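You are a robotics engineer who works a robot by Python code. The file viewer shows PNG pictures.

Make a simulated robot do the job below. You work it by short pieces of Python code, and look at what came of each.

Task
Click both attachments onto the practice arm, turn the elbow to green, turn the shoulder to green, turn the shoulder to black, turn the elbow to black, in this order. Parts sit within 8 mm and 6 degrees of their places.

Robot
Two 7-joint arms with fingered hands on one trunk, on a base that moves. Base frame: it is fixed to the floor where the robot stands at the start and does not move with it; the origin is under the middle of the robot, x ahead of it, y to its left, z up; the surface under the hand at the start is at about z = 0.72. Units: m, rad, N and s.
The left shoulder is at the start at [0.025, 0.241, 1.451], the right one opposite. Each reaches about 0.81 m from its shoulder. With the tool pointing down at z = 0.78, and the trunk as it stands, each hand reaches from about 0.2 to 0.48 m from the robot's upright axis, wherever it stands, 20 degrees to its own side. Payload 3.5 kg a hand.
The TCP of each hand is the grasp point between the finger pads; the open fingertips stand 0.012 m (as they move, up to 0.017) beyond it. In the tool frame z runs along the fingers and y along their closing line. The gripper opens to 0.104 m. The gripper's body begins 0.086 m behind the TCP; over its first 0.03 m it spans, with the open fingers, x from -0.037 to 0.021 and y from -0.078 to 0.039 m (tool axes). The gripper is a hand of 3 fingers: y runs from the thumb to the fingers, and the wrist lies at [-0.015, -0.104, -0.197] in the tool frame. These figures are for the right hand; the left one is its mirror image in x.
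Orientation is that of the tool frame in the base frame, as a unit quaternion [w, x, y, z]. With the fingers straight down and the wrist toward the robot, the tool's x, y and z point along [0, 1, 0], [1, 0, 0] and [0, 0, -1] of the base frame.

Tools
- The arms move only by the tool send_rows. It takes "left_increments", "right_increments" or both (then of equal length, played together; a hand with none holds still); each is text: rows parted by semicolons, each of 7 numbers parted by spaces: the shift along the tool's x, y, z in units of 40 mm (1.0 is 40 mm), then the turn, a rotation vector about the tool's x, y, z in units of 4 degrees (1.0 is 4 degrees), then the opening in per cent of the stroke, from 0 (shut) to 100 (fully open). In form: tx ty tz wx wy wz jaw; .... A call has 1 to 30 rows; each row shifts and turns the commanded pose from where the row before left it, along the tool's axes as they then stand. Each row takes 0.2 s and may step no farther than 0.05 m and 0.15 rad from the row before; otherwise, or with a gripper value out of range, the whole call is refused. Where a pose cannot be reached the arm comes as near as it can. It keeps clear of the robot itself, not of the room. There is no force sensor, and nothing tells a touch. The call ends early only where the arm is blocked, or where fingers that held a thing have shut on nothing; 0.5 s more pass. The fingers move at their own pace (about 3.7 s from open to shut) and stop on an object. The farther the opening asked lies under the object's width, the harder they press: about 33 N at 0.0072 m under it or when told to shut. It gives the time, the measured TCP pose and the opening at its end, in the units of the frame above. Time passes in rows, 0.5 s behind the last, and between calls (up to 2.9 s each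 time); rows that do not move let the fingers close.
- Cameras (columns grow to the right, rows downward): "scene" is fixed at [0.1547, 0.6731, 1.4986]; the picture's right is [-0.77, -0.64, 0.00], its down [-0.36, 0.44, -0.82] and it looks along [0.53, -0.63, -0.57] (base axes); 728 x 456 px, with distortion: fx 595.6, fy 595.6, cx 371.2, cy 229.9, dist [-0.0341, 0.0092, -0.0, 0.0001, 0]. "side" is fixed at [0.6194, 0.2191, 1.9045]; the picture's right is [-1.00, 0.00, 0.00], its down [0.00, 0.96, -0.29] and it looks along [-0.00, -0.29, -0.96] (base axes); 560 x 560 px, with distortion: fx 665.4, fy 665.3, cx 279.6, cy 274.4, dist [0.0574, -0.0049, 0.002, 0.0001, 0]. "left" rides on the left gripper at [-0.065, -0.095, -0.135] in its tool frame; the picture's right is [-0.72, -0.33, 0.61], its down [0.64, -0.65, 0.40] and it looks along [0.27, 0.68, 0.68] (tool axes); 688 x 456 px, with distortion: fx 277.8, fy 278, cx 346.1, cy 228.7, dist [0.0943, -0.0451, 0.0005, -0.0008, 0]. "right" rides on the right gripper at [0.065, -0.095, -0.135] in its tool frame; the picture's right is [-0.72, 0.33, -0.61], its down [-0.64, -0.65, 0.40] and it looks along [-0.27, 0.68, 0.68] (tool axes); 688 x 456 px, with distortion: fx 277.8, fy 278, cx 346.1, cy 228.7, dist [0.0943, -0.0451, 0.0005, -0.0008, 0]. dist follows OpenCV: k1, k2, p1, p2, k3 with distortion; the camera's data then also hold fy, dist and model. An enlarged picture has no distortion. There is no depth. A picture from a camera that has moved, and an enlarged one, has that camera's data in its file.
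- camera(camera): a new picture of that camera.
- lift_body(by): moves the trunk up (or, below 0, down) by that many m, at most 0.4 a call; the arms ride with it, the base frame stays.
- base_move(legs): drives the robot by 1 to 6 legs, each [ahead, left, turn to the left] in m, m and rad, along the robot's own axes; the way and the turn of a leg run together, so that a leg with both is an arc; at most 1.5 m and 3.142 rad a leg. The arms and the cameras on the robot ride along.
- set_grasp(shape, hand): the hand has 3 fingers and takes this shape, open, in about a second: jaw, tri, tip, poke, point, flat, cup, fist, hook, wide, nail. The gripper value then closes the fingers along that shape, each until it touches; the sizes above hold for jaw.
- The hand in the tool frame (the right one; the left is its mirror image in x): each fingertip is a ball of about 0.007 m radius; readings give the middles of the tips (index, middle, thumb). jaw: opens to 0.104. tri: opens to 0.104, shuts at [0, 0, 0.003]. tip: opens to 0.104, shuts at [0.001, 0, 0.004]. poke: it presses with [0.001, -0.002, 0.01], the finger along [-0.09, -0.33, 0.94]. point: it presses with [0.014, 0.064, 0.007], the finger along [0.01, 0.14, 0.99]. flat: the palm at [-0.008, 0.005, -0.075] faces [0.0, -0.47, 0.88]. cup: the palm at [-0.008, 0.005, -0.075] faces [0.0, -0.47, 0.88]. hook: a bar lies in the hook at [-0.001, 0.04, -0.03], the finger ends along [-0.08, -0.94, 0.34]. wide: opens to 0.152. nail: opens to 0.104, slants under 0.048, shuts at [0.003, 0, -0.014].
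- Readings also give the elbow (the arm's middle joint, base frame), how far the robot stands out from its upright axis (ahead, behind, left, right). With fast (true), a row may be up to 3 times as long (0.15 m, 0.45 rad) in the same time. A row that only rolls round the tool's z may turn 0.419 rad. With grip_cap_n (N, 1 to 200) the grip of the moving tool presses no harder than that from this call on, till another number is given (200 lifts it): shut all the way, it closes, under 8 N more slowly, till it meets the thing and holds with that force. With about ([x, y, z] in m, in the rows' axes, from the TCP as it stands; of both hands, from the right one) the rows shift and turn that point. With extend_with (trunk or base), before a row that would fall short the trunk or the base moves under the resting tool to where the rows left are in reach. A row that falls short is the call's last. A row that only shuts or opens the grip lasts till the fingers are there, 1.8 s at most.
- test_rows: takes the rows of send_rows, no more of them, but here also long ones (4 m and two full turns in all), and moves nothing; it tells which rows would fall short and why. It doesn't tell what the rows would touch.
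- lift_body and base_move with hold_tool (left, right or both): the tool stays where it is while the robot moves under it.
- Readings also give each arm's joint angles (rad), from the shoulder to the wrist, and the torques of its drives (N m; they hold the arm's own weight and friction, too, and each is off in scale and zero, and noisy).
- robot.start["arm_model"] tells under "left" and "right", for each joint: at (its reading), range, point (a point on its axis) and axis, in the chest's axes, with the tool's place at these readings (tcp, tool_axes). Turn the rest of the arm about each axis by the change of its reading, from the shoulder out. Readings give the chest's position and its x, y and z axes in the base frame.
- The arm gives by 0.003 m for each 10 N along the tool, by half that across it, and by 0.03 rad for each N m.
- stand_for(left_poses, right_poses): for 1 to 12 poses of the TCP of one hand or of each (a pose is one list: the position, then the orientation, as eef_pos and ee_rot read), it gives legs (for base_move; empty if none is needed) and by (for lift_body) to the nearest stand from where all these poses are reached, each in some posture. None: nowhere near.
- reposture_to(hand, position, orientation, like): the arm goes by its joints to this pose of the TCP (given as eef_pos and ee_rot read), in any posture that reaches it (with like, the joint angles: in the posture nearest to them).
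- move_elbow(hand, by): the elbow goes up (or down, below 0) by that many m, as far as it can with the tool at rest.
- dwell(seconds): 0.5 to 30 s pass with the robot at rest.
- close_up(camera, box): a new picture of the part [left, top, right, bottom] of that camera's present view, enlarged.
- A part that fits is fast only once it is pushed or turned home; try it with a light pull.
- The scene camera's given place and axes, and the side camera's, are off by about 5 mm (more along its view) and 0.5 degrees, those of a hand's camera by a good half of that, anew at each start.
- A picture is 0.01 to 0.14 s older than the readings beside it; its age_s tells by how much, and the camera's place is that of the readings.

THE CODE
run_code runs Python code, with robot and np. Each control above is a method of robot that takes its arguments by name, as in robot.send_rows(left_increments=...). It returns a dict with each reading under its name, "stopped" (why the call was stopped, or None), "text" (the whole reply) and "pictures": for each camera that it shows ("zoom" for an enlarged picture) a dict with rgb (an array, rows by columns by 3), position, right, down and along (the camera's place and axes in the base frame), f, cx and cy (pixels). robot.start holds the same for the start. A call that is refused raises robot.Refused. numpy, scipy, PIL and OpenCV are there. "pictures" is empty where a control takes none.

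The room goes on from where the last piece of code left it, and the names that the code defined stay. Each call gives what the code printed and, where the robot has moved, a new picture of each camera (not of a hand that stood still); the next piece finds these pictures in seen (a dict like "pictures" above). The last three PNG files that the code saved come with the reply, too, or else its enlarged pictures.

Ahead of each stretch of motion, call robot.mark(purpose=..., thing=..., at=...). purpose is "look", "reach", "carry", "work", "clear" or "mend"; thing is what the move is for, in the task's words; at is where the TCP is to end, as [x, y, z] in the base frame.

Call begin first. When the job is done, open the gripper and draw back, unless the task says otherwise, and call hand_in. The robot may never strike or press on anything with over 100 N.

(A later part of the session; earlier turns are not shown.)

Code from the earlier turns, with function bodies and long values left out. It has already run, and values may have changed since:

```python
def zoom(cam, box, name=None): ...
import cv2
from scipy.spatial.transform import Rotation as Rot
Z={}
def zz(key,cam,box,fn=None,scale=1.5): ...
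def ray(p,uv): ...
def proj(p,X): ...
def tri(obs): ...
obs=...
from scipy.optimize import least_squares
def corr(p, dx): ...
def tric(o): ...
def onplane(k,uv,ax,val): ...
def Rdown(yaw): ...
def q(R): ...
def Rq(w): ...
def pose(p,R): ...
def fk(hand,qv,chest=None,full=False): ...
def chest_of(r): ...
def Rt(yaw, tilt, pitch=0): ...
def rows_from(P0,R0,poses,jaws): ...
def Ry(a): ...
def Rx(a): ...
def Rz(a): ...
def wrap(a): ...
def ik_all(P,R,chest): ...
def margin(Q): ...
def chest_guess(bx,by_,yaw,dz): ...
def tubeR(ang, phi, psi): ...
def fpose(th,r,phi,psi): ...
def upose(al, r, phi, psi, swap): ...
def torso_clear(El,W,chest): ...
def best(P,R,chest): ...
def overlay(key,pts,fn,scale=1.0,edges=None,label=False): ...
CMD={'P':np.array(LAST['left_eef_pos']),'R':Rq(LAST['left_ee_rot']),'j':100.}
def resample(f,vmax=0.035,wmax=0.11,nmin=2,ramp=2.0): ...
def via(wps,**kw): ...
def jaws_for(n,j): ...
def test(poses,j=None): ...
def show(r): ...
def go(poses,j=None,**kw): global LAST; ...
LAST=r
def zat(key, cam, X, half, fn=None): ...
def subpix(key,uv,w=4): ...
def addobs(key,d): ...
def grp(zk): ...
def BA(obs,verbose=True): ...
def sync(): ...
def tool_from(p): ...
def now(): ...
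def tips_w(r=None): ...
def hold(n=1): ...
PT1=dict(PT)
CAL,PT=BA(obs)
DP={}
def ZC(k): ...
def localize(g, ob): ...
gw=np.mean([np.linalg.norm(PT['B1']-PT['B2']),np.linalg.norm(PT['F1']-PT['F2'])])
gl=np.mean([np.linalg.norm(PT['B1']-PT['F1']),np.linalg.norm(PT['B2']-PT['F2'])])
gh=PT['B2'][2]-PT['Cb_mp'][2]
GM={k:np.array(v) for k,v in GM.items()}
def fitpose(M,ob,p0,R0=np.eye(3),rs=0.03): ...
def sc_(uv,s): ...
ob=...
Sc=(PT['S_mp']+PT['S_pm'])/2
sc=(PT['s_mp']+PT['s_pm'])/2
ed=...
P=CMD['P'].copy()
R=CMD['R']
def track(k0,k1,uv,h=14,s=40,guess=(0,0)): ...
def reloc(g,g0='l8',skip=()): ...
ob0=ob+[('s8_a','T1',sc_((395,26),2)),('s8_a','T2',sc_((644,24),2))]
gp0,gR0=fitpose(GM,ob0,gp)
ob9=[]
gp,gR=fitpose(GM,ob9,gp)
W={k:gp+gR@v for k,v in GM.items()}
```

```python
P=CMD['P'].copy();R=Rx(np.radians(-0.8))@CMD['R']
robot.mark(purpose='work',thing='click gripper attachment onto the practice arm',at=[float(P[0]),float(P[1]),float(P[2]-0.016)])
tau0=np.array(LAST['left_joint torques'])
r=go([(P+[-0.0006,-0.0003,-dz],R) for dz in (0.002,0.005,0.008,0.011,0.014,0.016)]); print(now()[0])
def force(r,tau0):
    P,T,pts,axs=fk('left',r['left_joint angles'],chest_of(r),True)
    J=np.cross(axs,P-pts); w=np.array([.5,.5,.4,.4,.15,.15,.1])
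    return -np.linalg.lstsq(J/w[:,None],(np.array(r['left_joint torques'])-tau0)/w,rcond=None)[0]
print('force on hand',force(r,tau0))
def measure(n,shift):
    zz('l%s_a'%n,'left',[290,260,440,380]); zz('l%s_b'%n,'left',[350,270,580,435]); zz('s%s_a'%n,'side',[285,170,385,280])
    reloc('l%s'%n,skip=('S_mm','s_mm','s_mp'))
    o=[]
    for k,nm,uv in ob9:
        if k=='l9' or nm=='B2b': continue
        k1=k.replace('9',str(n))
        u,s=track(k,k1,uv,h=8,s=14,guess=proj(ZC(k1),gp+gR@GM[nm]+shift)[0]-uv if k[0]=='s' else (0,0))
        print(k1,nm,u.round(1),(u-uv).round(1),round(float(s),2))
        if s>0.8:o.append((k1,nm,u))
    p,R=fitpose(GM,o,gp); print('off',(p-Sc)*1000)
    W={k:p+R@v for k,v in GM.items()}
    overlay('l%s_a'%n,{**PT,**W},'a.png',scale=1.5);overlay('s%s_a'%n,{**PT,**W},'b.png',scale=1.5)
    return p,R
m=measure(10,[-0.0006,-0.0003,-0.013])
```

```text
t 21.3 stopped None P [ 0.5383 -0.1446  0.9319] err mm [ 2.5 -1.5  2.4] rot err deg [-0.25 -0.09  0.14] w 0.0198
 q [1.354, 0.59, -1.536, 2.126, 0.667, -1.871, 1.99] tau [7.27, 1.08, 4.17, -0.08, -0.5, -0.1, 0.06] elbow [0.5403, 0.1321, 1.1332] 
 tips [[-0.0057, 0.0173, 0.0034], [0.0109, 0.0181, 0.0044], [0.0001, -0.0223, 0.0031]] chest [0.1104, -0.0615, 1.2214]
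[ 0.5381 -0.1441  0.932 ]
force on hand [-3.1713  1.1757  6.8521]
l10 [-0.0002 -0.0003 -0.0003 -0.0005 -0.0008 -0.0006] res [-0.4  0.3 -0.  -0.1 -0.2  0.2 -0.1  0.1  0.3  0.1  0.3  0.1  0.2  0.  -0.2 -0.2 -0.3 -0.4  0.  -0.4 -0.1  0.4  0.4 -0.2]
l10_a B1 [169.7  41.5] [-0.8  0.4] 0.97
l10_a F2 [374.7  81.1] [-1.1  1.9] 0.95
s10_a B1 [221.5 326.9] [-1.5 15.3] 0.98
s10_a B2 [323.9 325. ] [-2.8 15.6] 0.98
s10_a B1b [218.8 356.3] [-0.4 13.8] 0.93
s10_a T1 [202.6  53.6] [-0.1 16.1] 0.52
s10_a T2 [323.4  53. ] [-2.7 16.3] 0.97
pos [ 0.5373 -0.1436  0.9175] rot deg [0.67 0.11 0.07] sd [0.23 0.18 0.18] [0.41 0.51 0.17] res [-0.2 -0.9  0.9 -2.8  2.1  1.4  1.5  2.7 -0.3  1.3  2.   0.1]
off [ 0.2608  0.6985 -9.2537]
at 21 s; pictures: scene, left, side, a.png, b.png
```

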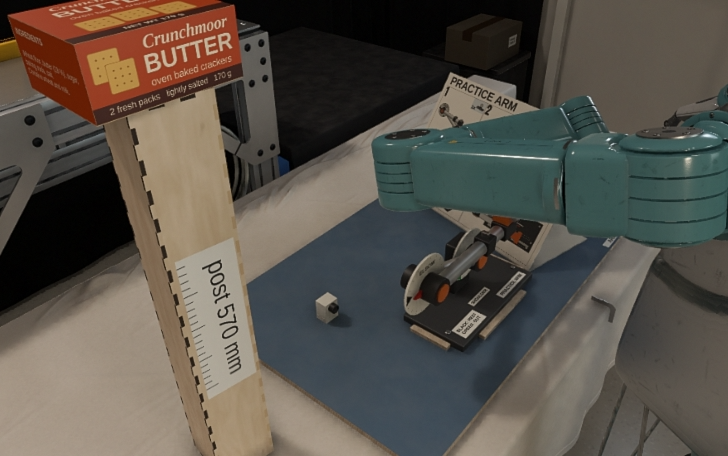

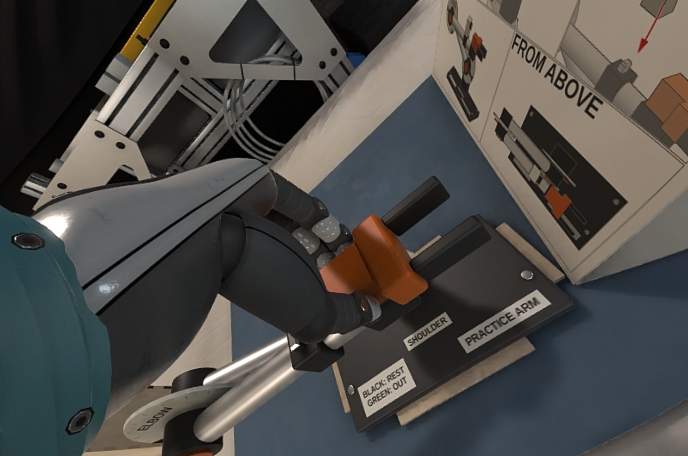

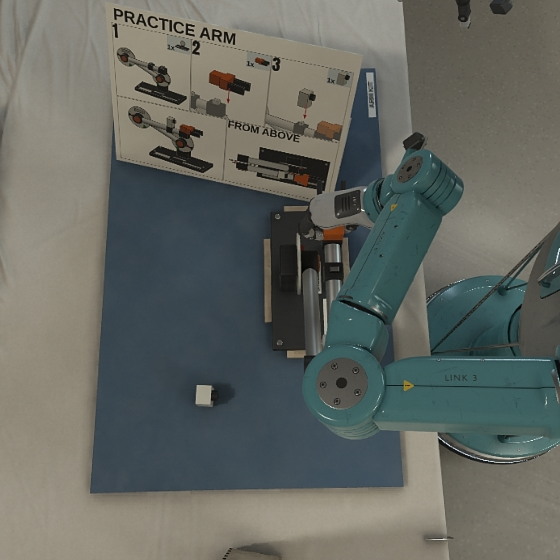

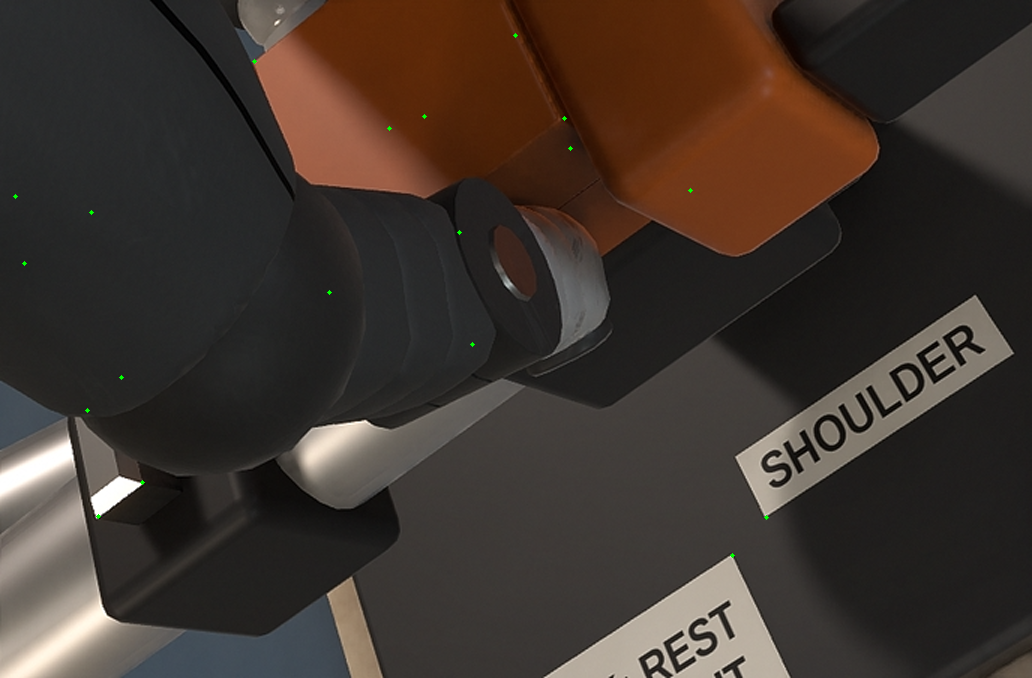

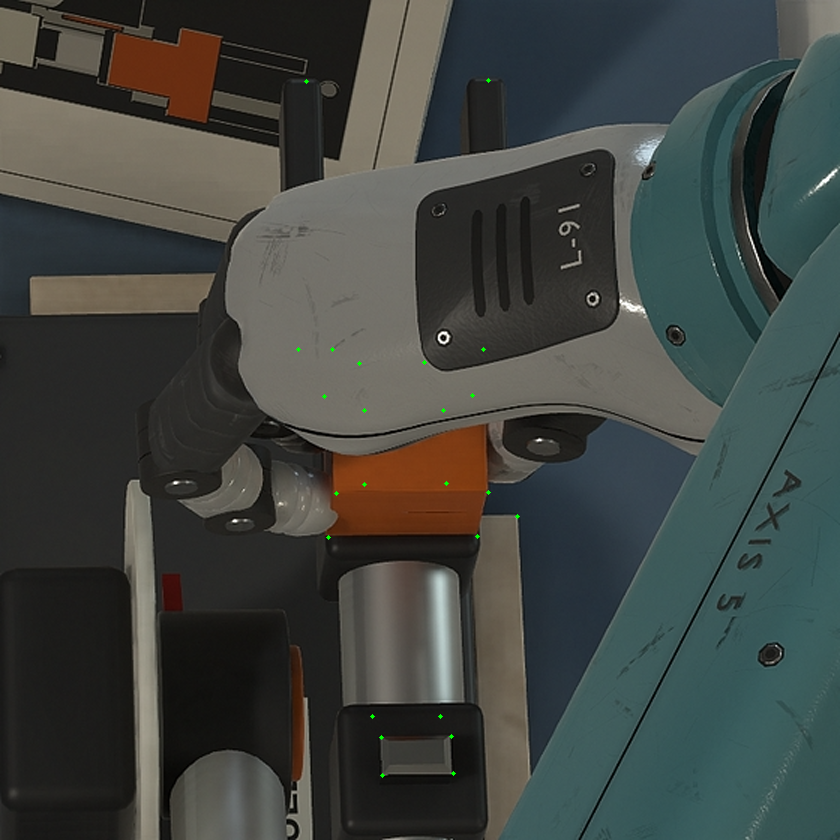

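```python
P=CMD['P'].copy();R=CMD['R']
r=go([(P+[0,0,-dz],R) for dz in (0.002,0.004,0.0055)]); print(now()[0]); print('force on hand',force(r,tau0))
m=measure(11,[-0.0002,-0.0,-0.0145])
zat('c11','scene',Sc+[0,-0.01,0.0],0.04,'c.png')
```

```text
t 22.1 stopped None P [ 0.5386 -0.1445  0.9307] err mm [ 2.8 -1.4  6.7] rot err deg [-0.33 -0.17  0.3 ] w 0.0201
 q [1.351, 0.588, -1.536, 2.124, 0.66, -1.869, 1.99] tau [5.17, 0.98, 2.43, -1.14, 0.05, 0.46, -0.04] elbow [0.5404, 0.1342, 1.1305] 
 tips [[-0.0057, 0.0173, 0.0034], [0.0109, 0.0181, 0.0044], [0.0001, -0.0223, 0.0031]] chest [0.1099, -0.0612, 1.2215]
[ 0.5381 -0.1438  0.9316]
force on hand [-4.041   2.9731 14.4681]
l11 [ 0.0004 -0.0003 -0.0001 -0.0003  0.0003 -0.0007] res [-0.5  0.3  0.  -0.2 -0.4  0.2 -0.1 -0.   0.4  0.1  0.3  0.   0.2  0.  -0.3  0.  -0.2 -0.4  0.1 -0.4  0.   0.3  0.5 -0.3]
l11_a B1 [168.2  41.2] [-2.3  0. ] 0.95
l11_a F2 [372.1  81.7] [-3.8  2.6] 0.94
s11_a B1 [222.7 327.3] [-0.3 15.7] 0.98
s11_a B2 [325.1 325.5] [-1.6 16. ] 0.97
s11_a B1b [219.7 356.2] [ 0.4 13.8] 0.93
s11_a T1 [203.7  53.5] [ 0.9 16.1] 0.56
s11_a T2 [324.6  53.1] [-1.6 16.4] 0.95
pos [ 0.5369 -0.1437  0.9171] rot deg [ 0.43  0.23 -0.01] sd [0.23 0.18 0.18] [0.41 0.51 0.17] res [-0.5 -0.6  1.2 -2.8  1.8  1.4  1.   2.7 -0.2  1.3  2.2 -0. ]
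off [-0.1154  0.5276 -9.6817]
at 22 s; pictures: scene, side, a.png, b.png, c.png
```

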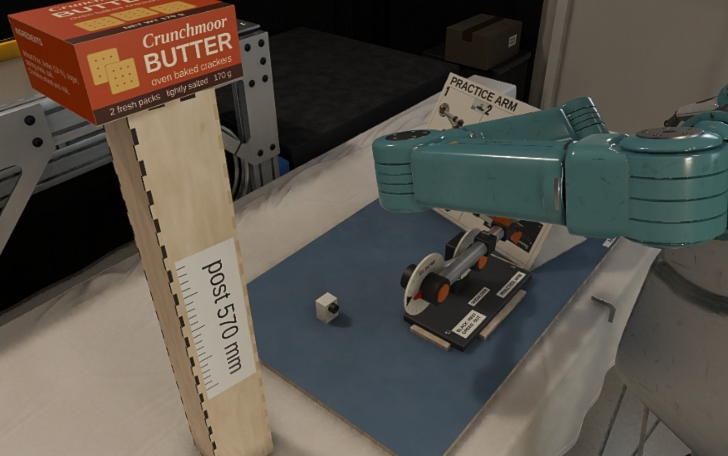

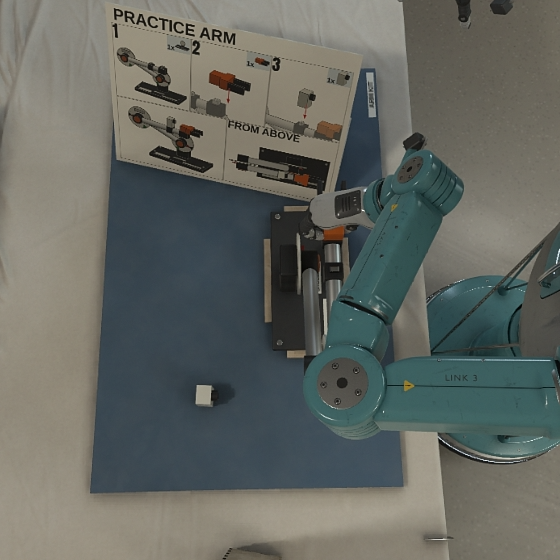

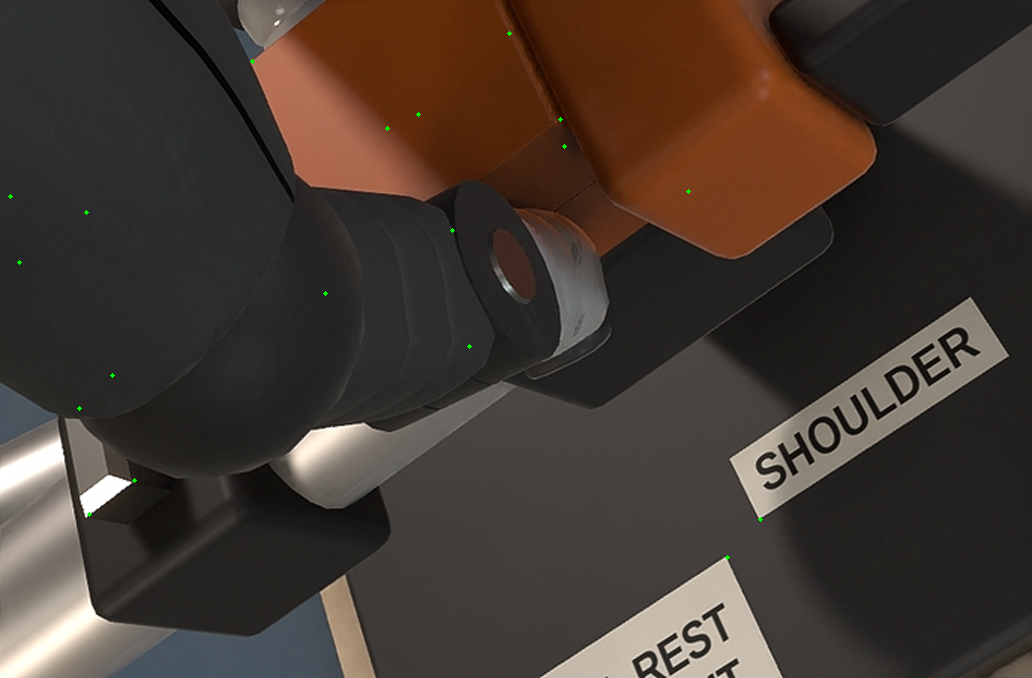

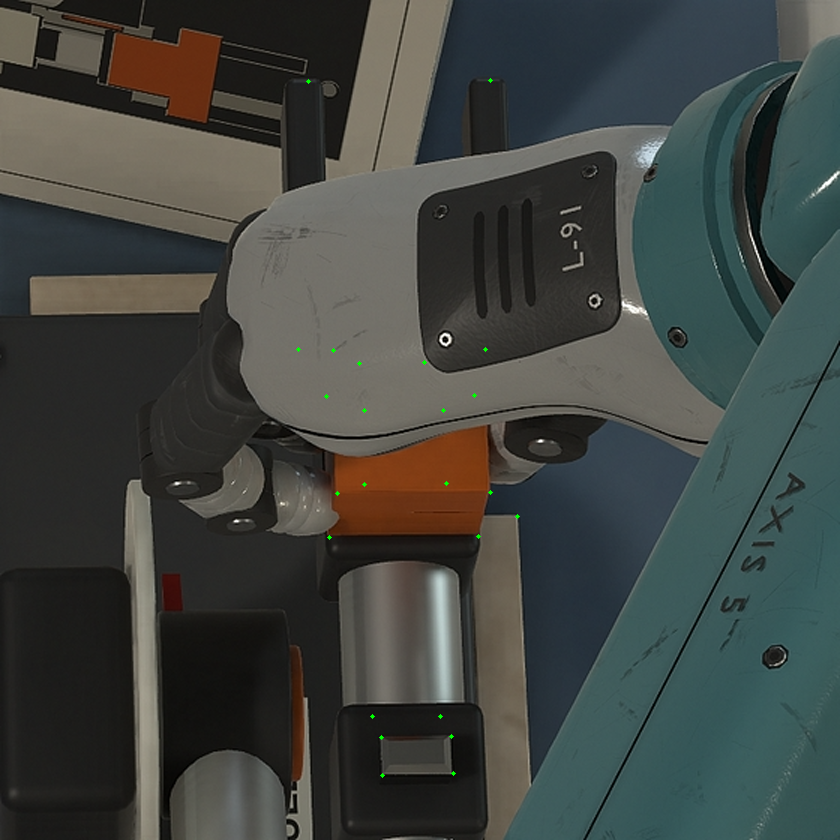

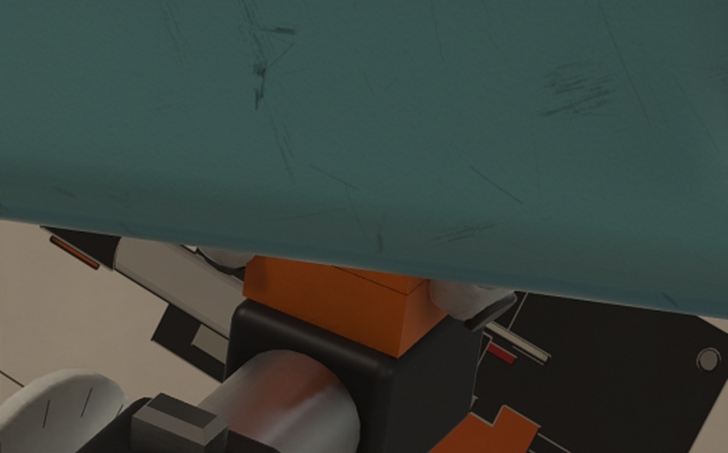

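```python
P=CMD['P'].copy();R=CMD['R']
robot.mark(purpose='work',thing='light pull on the gripper attachment',at=[float(P[0]),float(P[1]),float(P[2]+0.009)])
r=go([(P+[0,0,dz],R) for dz in (0.003,0.006,0.008,0.009)]); print(now()[0]); print('force on hand',force(r,tau0))
m=measure(12,[-0.0002,-0.0,-0.013])
zat('c12','scene',Sc+[0,-0.01,0.0],0.04,'c.png')
print([track('c11','c12',uv,h=14,s=20) for uv in [(397,356),(207,441),(245,297),(290,352)]])
```

```text
t 23.0 stopped None P [ 0.5361 -0.1436  0.933 ] err mm [ 0.3 -0.5 -0. ] rot err deg [-0.01  0.16  0.13] w 0.02
 q [1.353, 0.588, -1.531, 2.128, 0.67, -1.876, 1.986] tau [9.79, 0.67, 6.7, 2.21, -0.71, -0.51, 0.0] elbow [0.5425, 0.1328, 1.1311] 
 tips [[-0.0057, 0.0173, 0.0034], [0.0109, 0.0181, 0.0044], [0.0001, -0.0223, 0.0031]] chest [0.1102, -0.0621, 1.2205]
[ 0.5367 -0.1449  0.9321]
force on hand [ 1.1598 -1.2617 -4.3509]
l12 [-0.0003 -0.0006  0.0007  0.0007 -0.0012 -0.0012] res [-0.2  0.1  0.2 -0.2 -0.2  0.2 -0.2  0.1  0.4  0.   0.3  0.   0.2 -0.  -0.4 -0.2 -0.5 -0.3 -0.1 -0.4  0.   0.4  0.4 -0.2]
l12_a B1 [170.7  43.6] [0.2 2.4] 0.99
l12_a F2 [376.  82.] [0.1 2.9] 0.96
s12_a B1 [222.7 327. ] [-0.2 15.4] 0.98
s12_a B2 [325.1 324.7] [-1.6 15.2] 0.98
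s12_a B1b [219.4 356.2] [ 0.1 13.8] 0.93
s12_a T1 [203.3  53.6] [ 0.6 16.1] 0.52
s12_a T2 [324.5  53. ] [-1.7 16.3] 0.96
pos [ 0.537  -0.144   0.9166] rot deg [0.8  0.05 0.19] sd [0.23 0.18 0.18] [0.41 0.51 0.17] res [-0.  -1.   0.5 -1.8  1.8  0.8  1.1  2.4 -0.1  1.   1.1 -0. ]
off [ -0.0423   0.2429 -10.1565]
[(array([396.9122, 355.8823]), np.float32(0.99648)), (array([206.9464, 440.9606]), np.float32(0.9963575)), (array([244.9946, 296.9295]), np.float32(0.9978848)), (array([290.1646, 351.9464]), np.float32(0.99563533))]
at 23 s; pictures: scene, side, a.png, b.png, c.png
```

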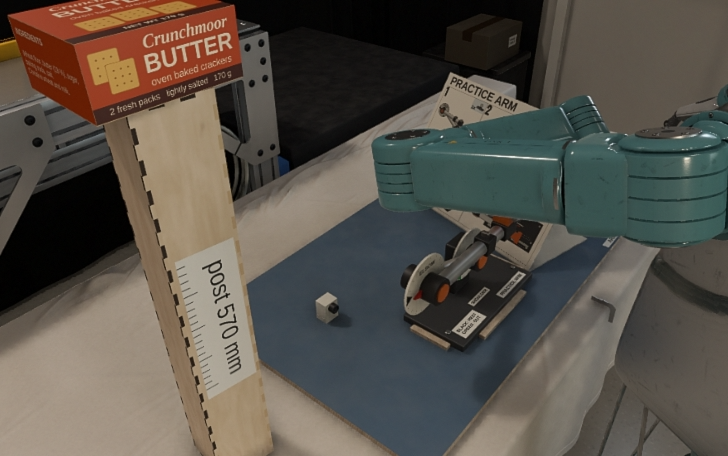

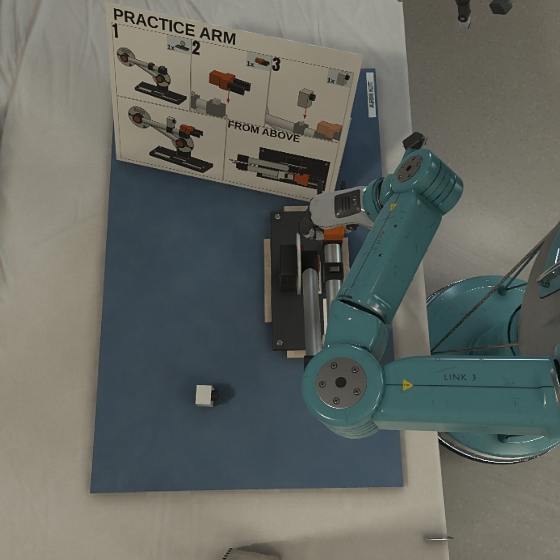

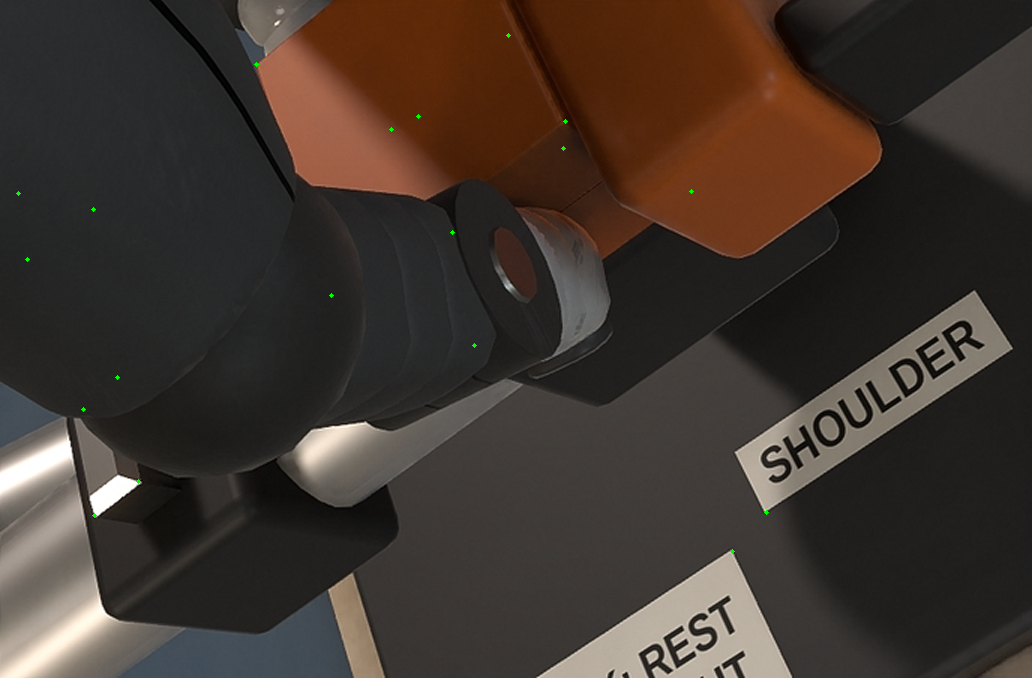

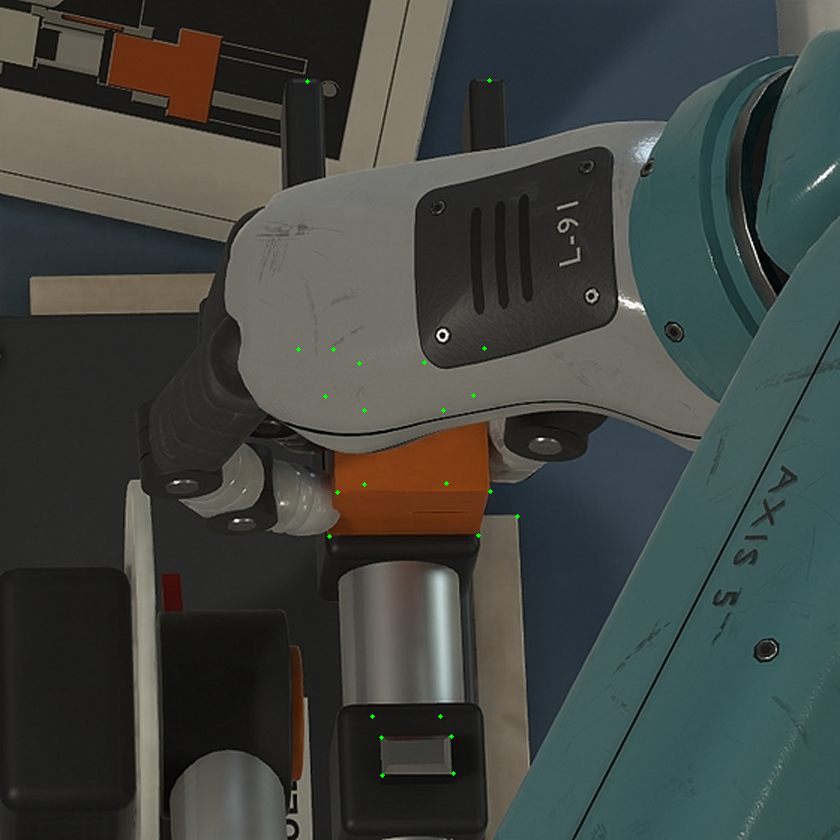

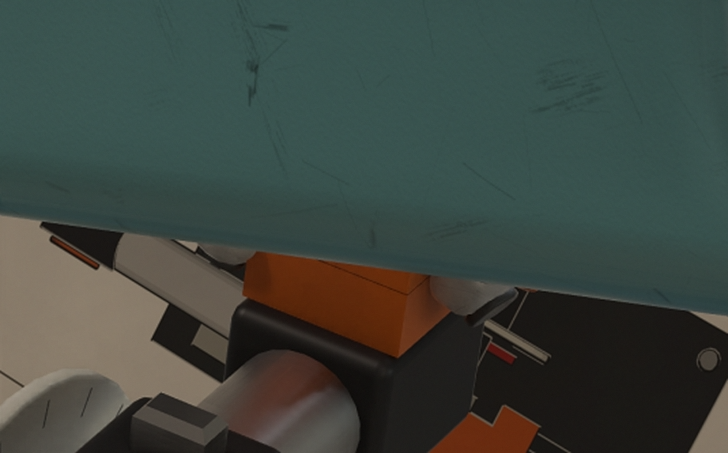

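```python
P=CMD['P'].copy();R=CMD['R']
r=go([(P+[0,0,dz],R) for dz in (0.001,0.002)]); print(now()[0]); print('force on hand',force(r,tau0))
zat('c13','scene',Sc+[0,-0.01,0.0],0.04,'c.png')
print([track('c11','c13',uv,h=14,s=20) for uv in [(397,356),(207,441),(245,297),(290,352)]])
```

```text
t 23.8 stopped None P [ 0.5372 -0.1446  0.9342] err mm [ 1.4 -1.5 -0.8] rot err deg [-0.01  0.16  0.13] w 0.02
 q [1.354, 0.588, -1.527, 2.129, 0.672, -1.88, 1.983] tau [10.6, 0.47, 7.62, 1.07, -1.21, -0.22, 0.15] elbow [0.5405, 0.129, 1.1339] 
 tips [[-0.0057, 0.0173, 0.0034], [0.0109, 0.0181, 0.0044], [0.0001, -0.0223, 0.0031]] chest [0.11, -0.0618, 1.2207]
[ 0.5366 -0.1426  0.9339]
force on hand [-1.5056  1.2489 -3.6997]
[(array([397.4544, 348.9188]), np.float32(0.98944575)), (array([207.0106, 435.8789]), np.float32(0.9929604)), (array([244.8947, 290.5621]), np.float32(0.936501)), (array([291.1143, 344.9189]), np.float32(0.9933919))]
at 24 s; pictures: scene, side, c.png
```

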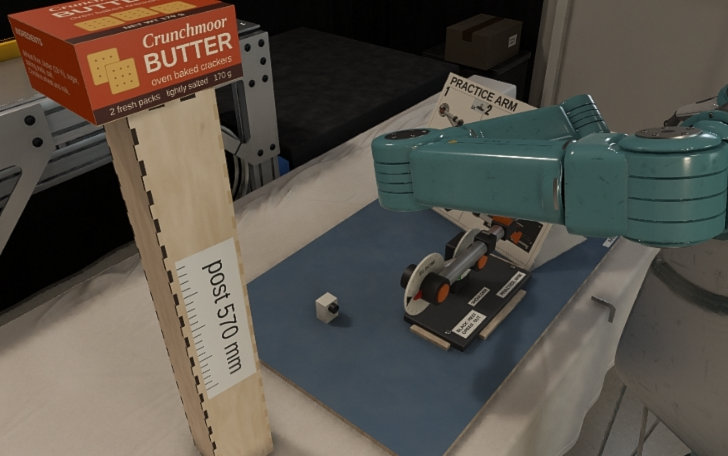

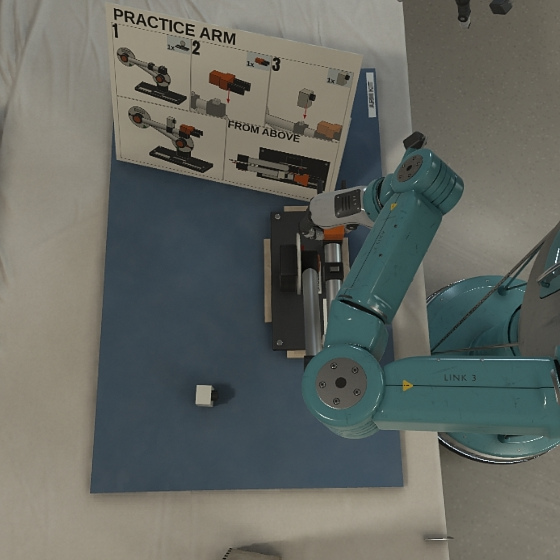

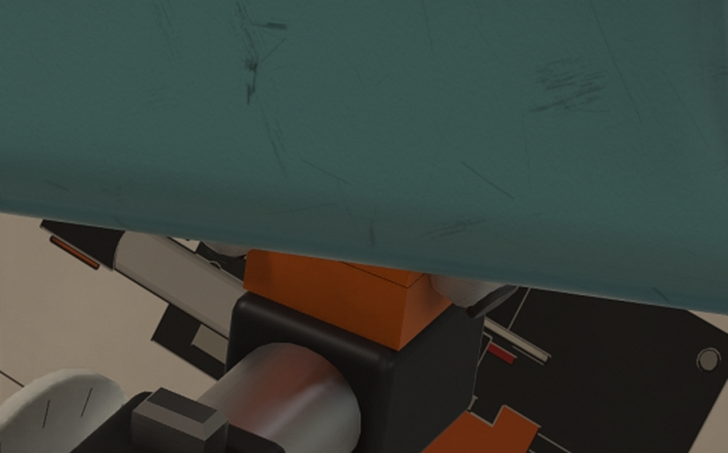

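```python
Cc=np.mean([PT[k] for k in ['Ct_pm','Ct_mm','Ct_mp','Ct_pp']],0); d=PT['Ct_pm']+PT['Ct_mm']-PT['Ct_mp']-PT['Ct_pp']; cy=np.degrees(np.arctan2(d[1],d[0])); print(Cc,cy)
RC=Rt(cy,20); pc=Cc+[0,0,-0.017]-0.0035*Rdown(cy)[:,0]
P=CMD['P'].copy();R=CMD['R'].copy()
rel=[(P+[0,0,-0.003],R),(P+[0,0,-0.003],R)]
sv=dict(CMD); CMD['P']=rel[-1][0]
ps=via([(P+[0,0,0.04],R),([0.58,-0.11,1.005],Rt(-15,4)),([0.69,0.02,0.97],Rt(-62,14)),(pc+[-0.003,-0.005,0.10],Rt(cy+2,20)),(pc+[0,0,0.04],RC)])
CMD.update(sv)
t=test(rel+ps); print(len(ps),t)
print(test(rel+ps[::2]+[(pc,RC),(pc+[0,0,0.2],RC),(np.array([0.66,0.0,1.0]),Rt(-50,20)),(np.array([0.538,-0.081,0.99]),Rt(0.6,20)),(np.array([0.538,-0.081,0.93]),Rt(0.6,20))]))
if 'every row' in t:
    robot.mark(purpose='clear',thing='gripper attachment',at=list(map(float,P+[0,0,0.04])))
    r=go(rel,[0,48])
    if r['left_grip_width']>0.04:
        robot.mark(purpose='reach',thing='camera attachment',at=list(map(float,pc)))
        r=go(ps,48); print(now()[0])
        zat('l14_c','left',Cc+[0,0,0.0],0.045); overlay('l14_c',{**PT,**tips_w()},'a.png',label=True)
        zat('s14','side',Sc+[0,0.0,0.0],0.10,'b.png')
```

```text
[0.7487 0.0938 0.7739] -91.81583748090357
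20 every row is in reach
left fingertips at the last pose, as now bent (base frame): [[0.741, 0.076, 0.79], [0.757, 0.075, 0.796], [0.748, 0.115, 0.793]]
every row is in reach
left fingertips at the last pose, as now bent (base frame): [[0.557, -0.086, 0.924], [0.558, -0.07, 0.93], [0.518, -0.081, 0.928]]
t 25.4 stopped None P [ 0.5373 -0.1434  0.9332] err mm [ 1.5 -0.3  1.2] rot err deg [-0.17  0.15  0.13] w 0.0495
 q [1.353, 0.59, -1.527, 2.128, 0.668, -1.876, 1.984] tau [8.59, 0.85, 5.48, 1.46, -0.55, -0.23, 0.04] elbow [0.5392, 0.13, 1.1344] 
 tips [[-0.0054, 0.0316, 0.0036], [0.0114, 0.0321, 0.0047], [-0.0003, -0.0333, 0.0033]] chest [0.1099, -0.0618, 1.2207]
t 29.8 stopped None P [0.7447 0.0935 0.7953] err mm [-0.6 -0.4 -1.6] rot err deg [-0.23 -0.03  0.5 ] w 0.0494
 q [1.037, 1.182, -1.473, 1.243, 2.306, -0.517, -1.728] tau [6.9, 9.4, 5.08, -0.12, 0.13, 0.16, 0.12] elbow [0.4825, 0.3069, 1.1368] 
 tips [[-0.0054, 0.0316, 0.0036], [0.0114, 0.0321, 0.0047], [-0.0003, -0.0333, 0.0033]] chest [0.11, -0.0619, 1.2202]
[0.7453 0.0934 0.7952]
l14_c Ct_pm [286.1 194.7]
l14_c Ct_mm [345.2 116.6]
l14_c Ct_mp [411.5 237.5]
l14_c Ct_pp [341.7 317.6]
l14_c Cb_mp [558.3 245.8]
l14_c Cb_mm [485.1 135.8]
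l14_c Cb_pp [486.5 318.6]
l14_c tip0 [241.6  67.2]
l14_c tip1 [188.  116.5]
l14_c tip2 [347.8 355. ]
at 30 s; pictures: scene, left, side, a.png, b.png
```

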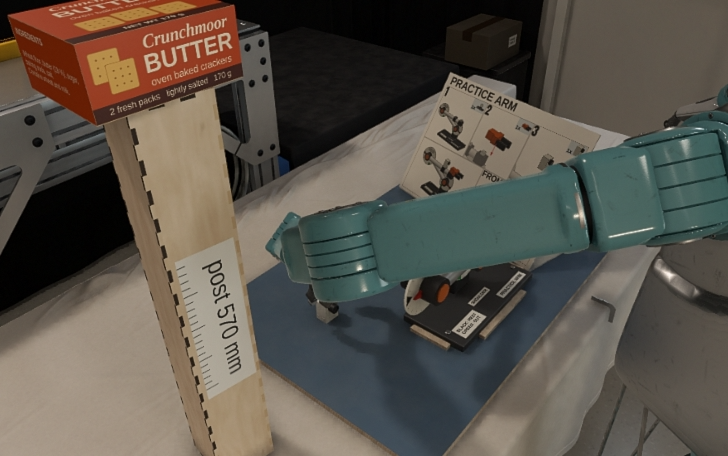

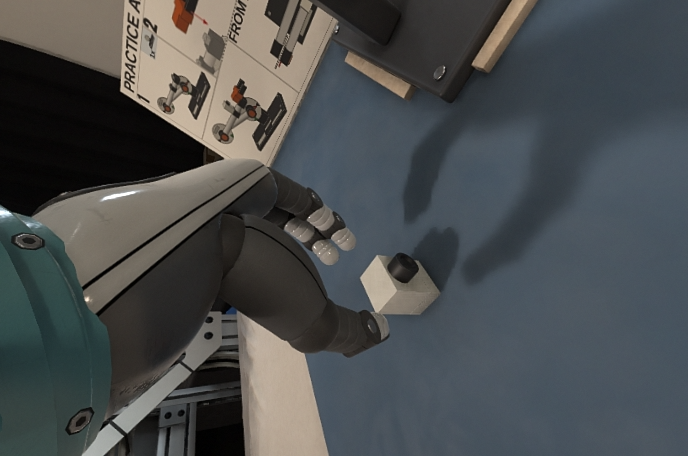

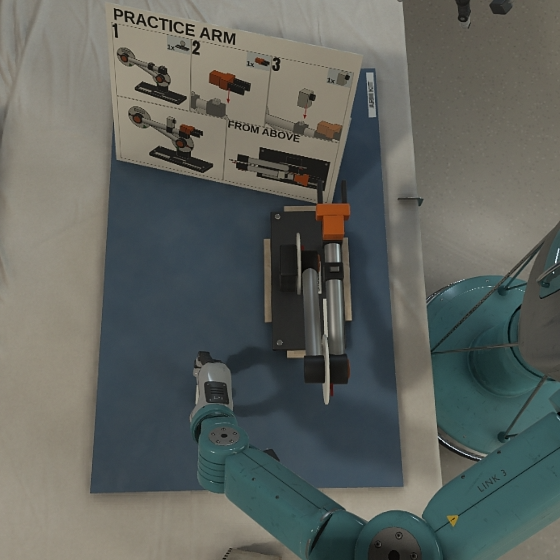

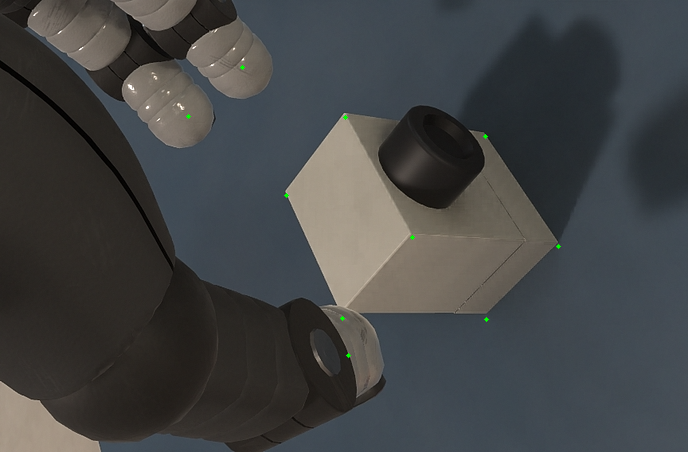

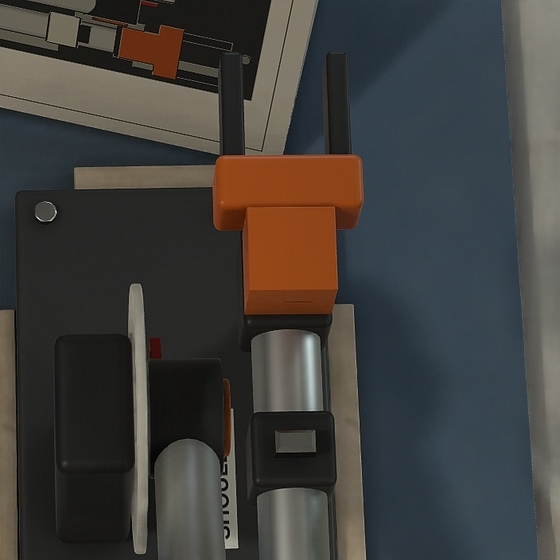

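```python
zat('l14_d','left',Cc+[0,0,0.0],0.045)
df=np.abs(Z['l14_d']['rgb'].astype(float)-Z['l14_c']['rgb']).mean(); print(df)
if df<2.5:
    r=go(via([(pc+[0,-0.0005,0.0012],RC)],vmax=0.02),48); print(now()[0])
    zat('l15_c','left',Cc+[0,0,-0.015],0.04); overlay('l15_c',{**PT,**tips_w()},'a.png',label=True)
    u,s=track('l14_c','l15_c',(411,234),h=12,s=25,guess=proj(ZC('l15_c'),PT['Ct_mp'])[0]-[411,234]); e=u-proj(ZC('l15_c'),PT['Ct_mp'])[0]; print(u,s,e)
    if s>0.8 and np.linalg.norm(e)<9:
        r=go(hold(1),0)
        zat('l16_c','left',Cc+[0,0,-0.015],0.04); overlay('l16_c',{**PT,**tips_w()},'b.png',label=True)
        zat('c16','scene',Cc+[0,0,-0.015],0.05,'c.png')
```

```text
4.822061295191054
at 30 s; pictures: 209_zoom.png
```

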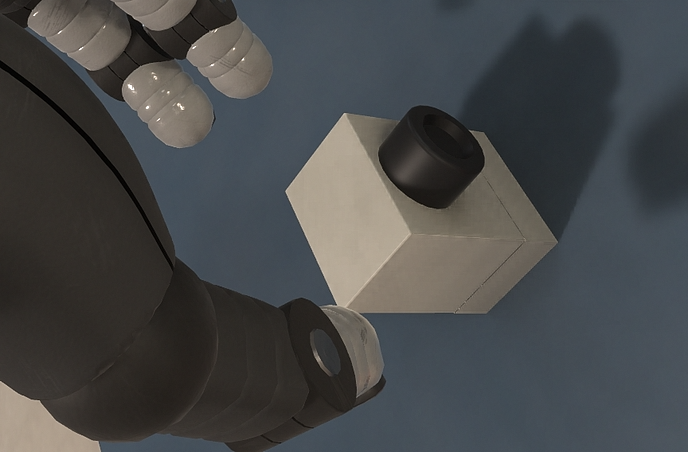

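```python
r=go(via([(pc+[0,-0.0005,0.0012],RC)],vmax=0.02),48); print(now()[0])
zat('l15_c','left',Cc+[0,0,-0.015],0.04); overlay('l15_c',{**PT,**tips_w()},'a.png',label=True)
u,s=track('l14_c','l15_c',(411,234),h=12,s=25,guess=proj(ZC('l15_c'),PT['Ct_mp'])[0]-[411,234]); e=u-proj(ZC('l15_c'),PT['Ct_mp'])[0]; print(u,s,e)
if s>0.8 and np.linalg.norm(e)<9:
    r=go(hold(1),0)
    zat('l16_c','left',Cc+[0,0,-0.015],0.04); overlay('l16_c',{**PT,**tips_w()},'b.png',label=True)
    zat('c16','scene',Cc+[0,0,-0.015],0.05,'c.png')
```

```text
t 31.2 stopped None P [0.7461 0.0925 0.7581] err mm [ 0.8 -0.9 -0. ] rot err deg [-0.1  -0.03  0.4 ] w 0.0494
 q [0.925, 1.086, -1.391, 1.098, 2.377, -0.527, -1.866] tau [6.88, 10.28, 4.65, -0.02, 0.16, 0.06, 0.08] elbow [0.4817, 0.2892, 1.1069] 
 tips [[-0.0054, 0.0316, 0.0036], [0.0114, 0.0321, 0.0047], [-0.0003, -0.0333, 0.0033]] chest [0.1099, -0.0618, 1.2202]
[0.746  0.0943 0.7574]
l15_c Ct_pm [219.5 187.4]
l15_c Ct_mm [277.3  94.7]
l15_c Ct_mp [333.4 233.9]
l15_c Ct_pp [264.9 329.3]
l15_c Cb_mp [528.  245.3]
l15_c Cb_mm [458.  119.8]
l15_c Cb_pp [454.  330.6]
l15_c tip0 [333.6  73.3]
l15_c tip1 [277.5 125. ]
l15_c tip2 [445.  374.9]
[334.7767 232.0017] 0.850529 [ 1.3379 -1.8758]
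t 32.9 stopped None P [0.7463 0.0928 0.7581] err mm [ 1.  -0.6 -0. ] rot err deg [-0.1  -0.03  0.4 ] w 0.0213
 q [0.925, 1.086, -1.391, 1.098, 2.377, -0.527, -1.866] tau [6.94, 9.51, 4.63, -0.1, 0.15, 0.0, 0.13] elbow [0.4817, 0.2892, 1.1069] 
 tips [[-0.0018, 0.0183, 0.0036], [0.0113, 0.0177, 0.0027], [-0.0014, -0.021, 0.0029]] chest [0.11, -0.0619, 1.2202]
l16_c Ct_pm [220.9 186.4]
l16_c Ct_mm [278.8  93.6]
l16_c Ct_mp [335.  232.9]
l16_c Ct_pp [266.3 328.4]
l16_c Cb_mp [529.7 244.3]
l16_c Cb_mm [459.7 118.7]
l16_c Cb_pp [455.7 329.8]
l16_c tip0 [344.8 132.1]
l16_c tip1 [294.5 174.2]
l16_c tip2 [420.5 304.7]
at 33 s; pictures: scene, left, side, a.png, b.png, c.png
```

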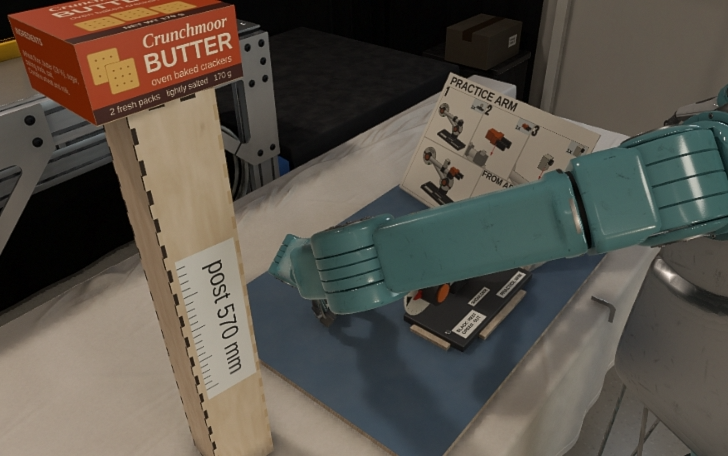

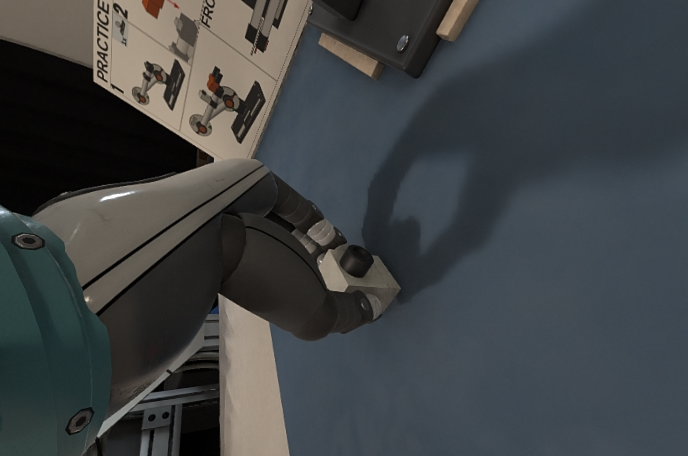

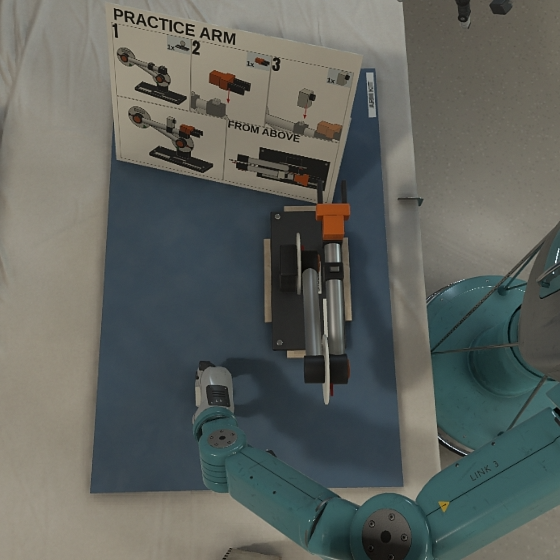

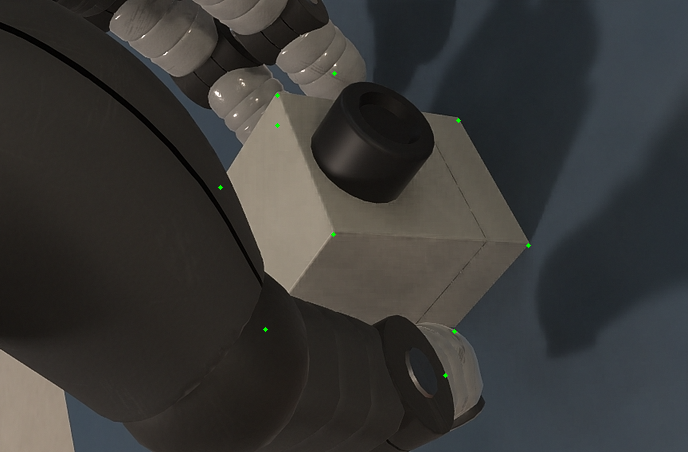

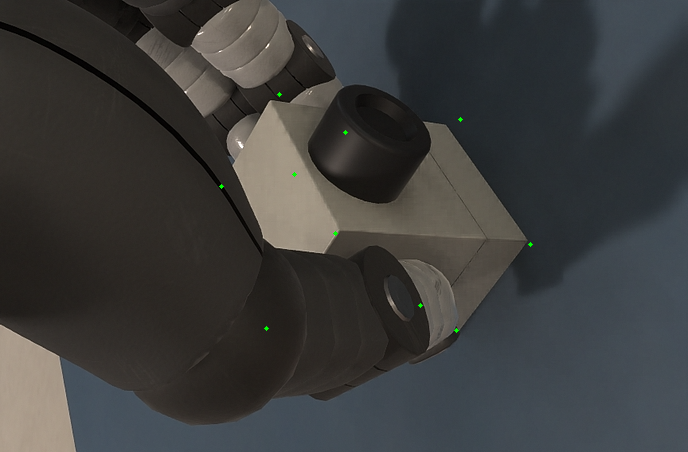

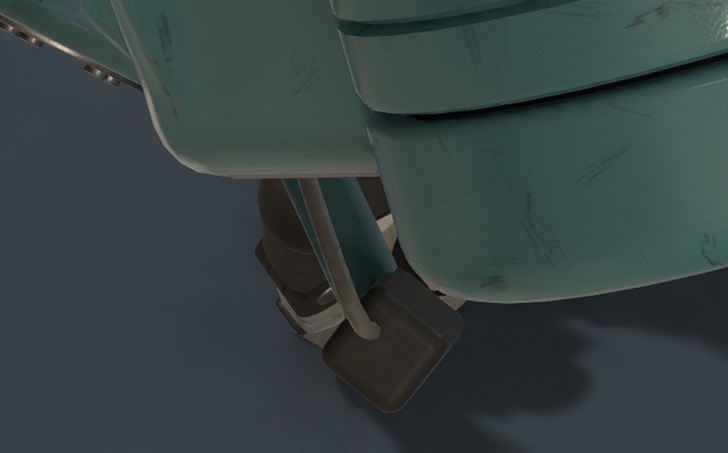

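```python
cw=np.mean([np.linalg.norm(PT['Ct_pm']-PT['Ct_pp']),np.linalg.norm(PT['Ct_mm']-PT['Ct_mp'])]); cl=np.mean([np.linalg.norm(PT['Ct_pm']-PT['Ct_mm']),np.linalg.norm(PT['Ct_pp']-PT['Ct_mp'])]); chh=np.mean([PT['Ct_mp'][2]-PT['Cb_mp'][2],PT['Ct_mm'][2]-PT['Cb_mm'][2]]); print(cw,cl,chh)
# part frame as it will sit: x across, lens toward -y
CM={'Ct_mm':[cw/2,-cl/2,chh],'Ct_mp':[-cw/2,-cl/2,chh],'Ct_pm':[cw/2,cl/2,chh],'Ct_pp':[-cw/2,cl/2,chh],'Cb_mm':[cw/2,-cl/2,0],'Cb_mp':[-cw/2,-cl/2,0],'Cb_pm':[cw/2,cl/2,0],'Cb_pp':[-cw/2,cl/2,0]}
CM={k:np.array(v) for k,v in CM.items()}
R0c=Rz(np.radians(cy)); c0=Cc-[0,0,chh]
a=fitpose(CM,[('l15_c','Ct_mm',(277,92)),('l15_c','Ct_mp',(334,232)),('l15_c','Cb_mp',(528,242)),('l15_c','Cb_mm',(457,117))],c0,R0c,rs=0.1)
b=fitpose(CM,[('l16_c','Ct_mm',(273,100)),('l16_c','Ct_mp',(338,231)),('l16_c','Cb_mp',(526,239)),('l16_c','Cb_mm',(447,125))],c0,R0c,rs=0.1)
def cedges(p,R):
    W={k:p+R@v for k,v in CM.items()}
    return [(W[a],W[b]) for a,b in [('Ct_mm','Ct_mp'),('Ct_mm','Ct_pm'),('Ct_mp','Ct_pp'),('Ct_pm','Ct_pp'),('Ct_mm','Cb_mm'),('Ct_mp','Cb_mp'),('Cb_mm','Cb_mp'),('Cb_mp','Cb_pp'),('Ct_pp','Cb_pp'),('Cb_pp','Cb_pm'),('Ct_pm','Cb_pm')]]
zz('l16_e','left',[295,225,420,325]); overlay('l16_e',{},'a.png',scale=1.6,edges=cedges(*b))
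for k,v in tips_w().items(): print(k,b[1].T@(v-b[0])*1000)
zat('s16','side',Cc+[0,0,-0.015],0.08); overlay('s16',{},'b.png',scale=1.5,edges=cedges(*b))
```

```text
0.03073105267119113 0.02475501460077796 0.04179297013907479
pos [0.7486 0.093  0.7318] rot deg [-0.27  0.31 -0.39] sd [0.44 0.53 0.6 ] [0.28 0.36 0.42] res [-0. -0.  0.  0. -0. -0.  0.  0.]
pos [0.7512 0.0923 0.7313] rot deg [-1.53 -0.81  3.96] sd [0.46 0.55 0.6 ] [0.27 0.34 0.41] res [-0.5  0.6  0.4 -0.6 -0.4  0.7  0.5 -0.8]
tip0 [16.4299 -6.3754 21.8344]
tip1 [16.7218  5.7053 27.0066]
tip2 [-22.7511  -3.7347  23.5723]
at 33 s; pictures: a.png, b.png
```

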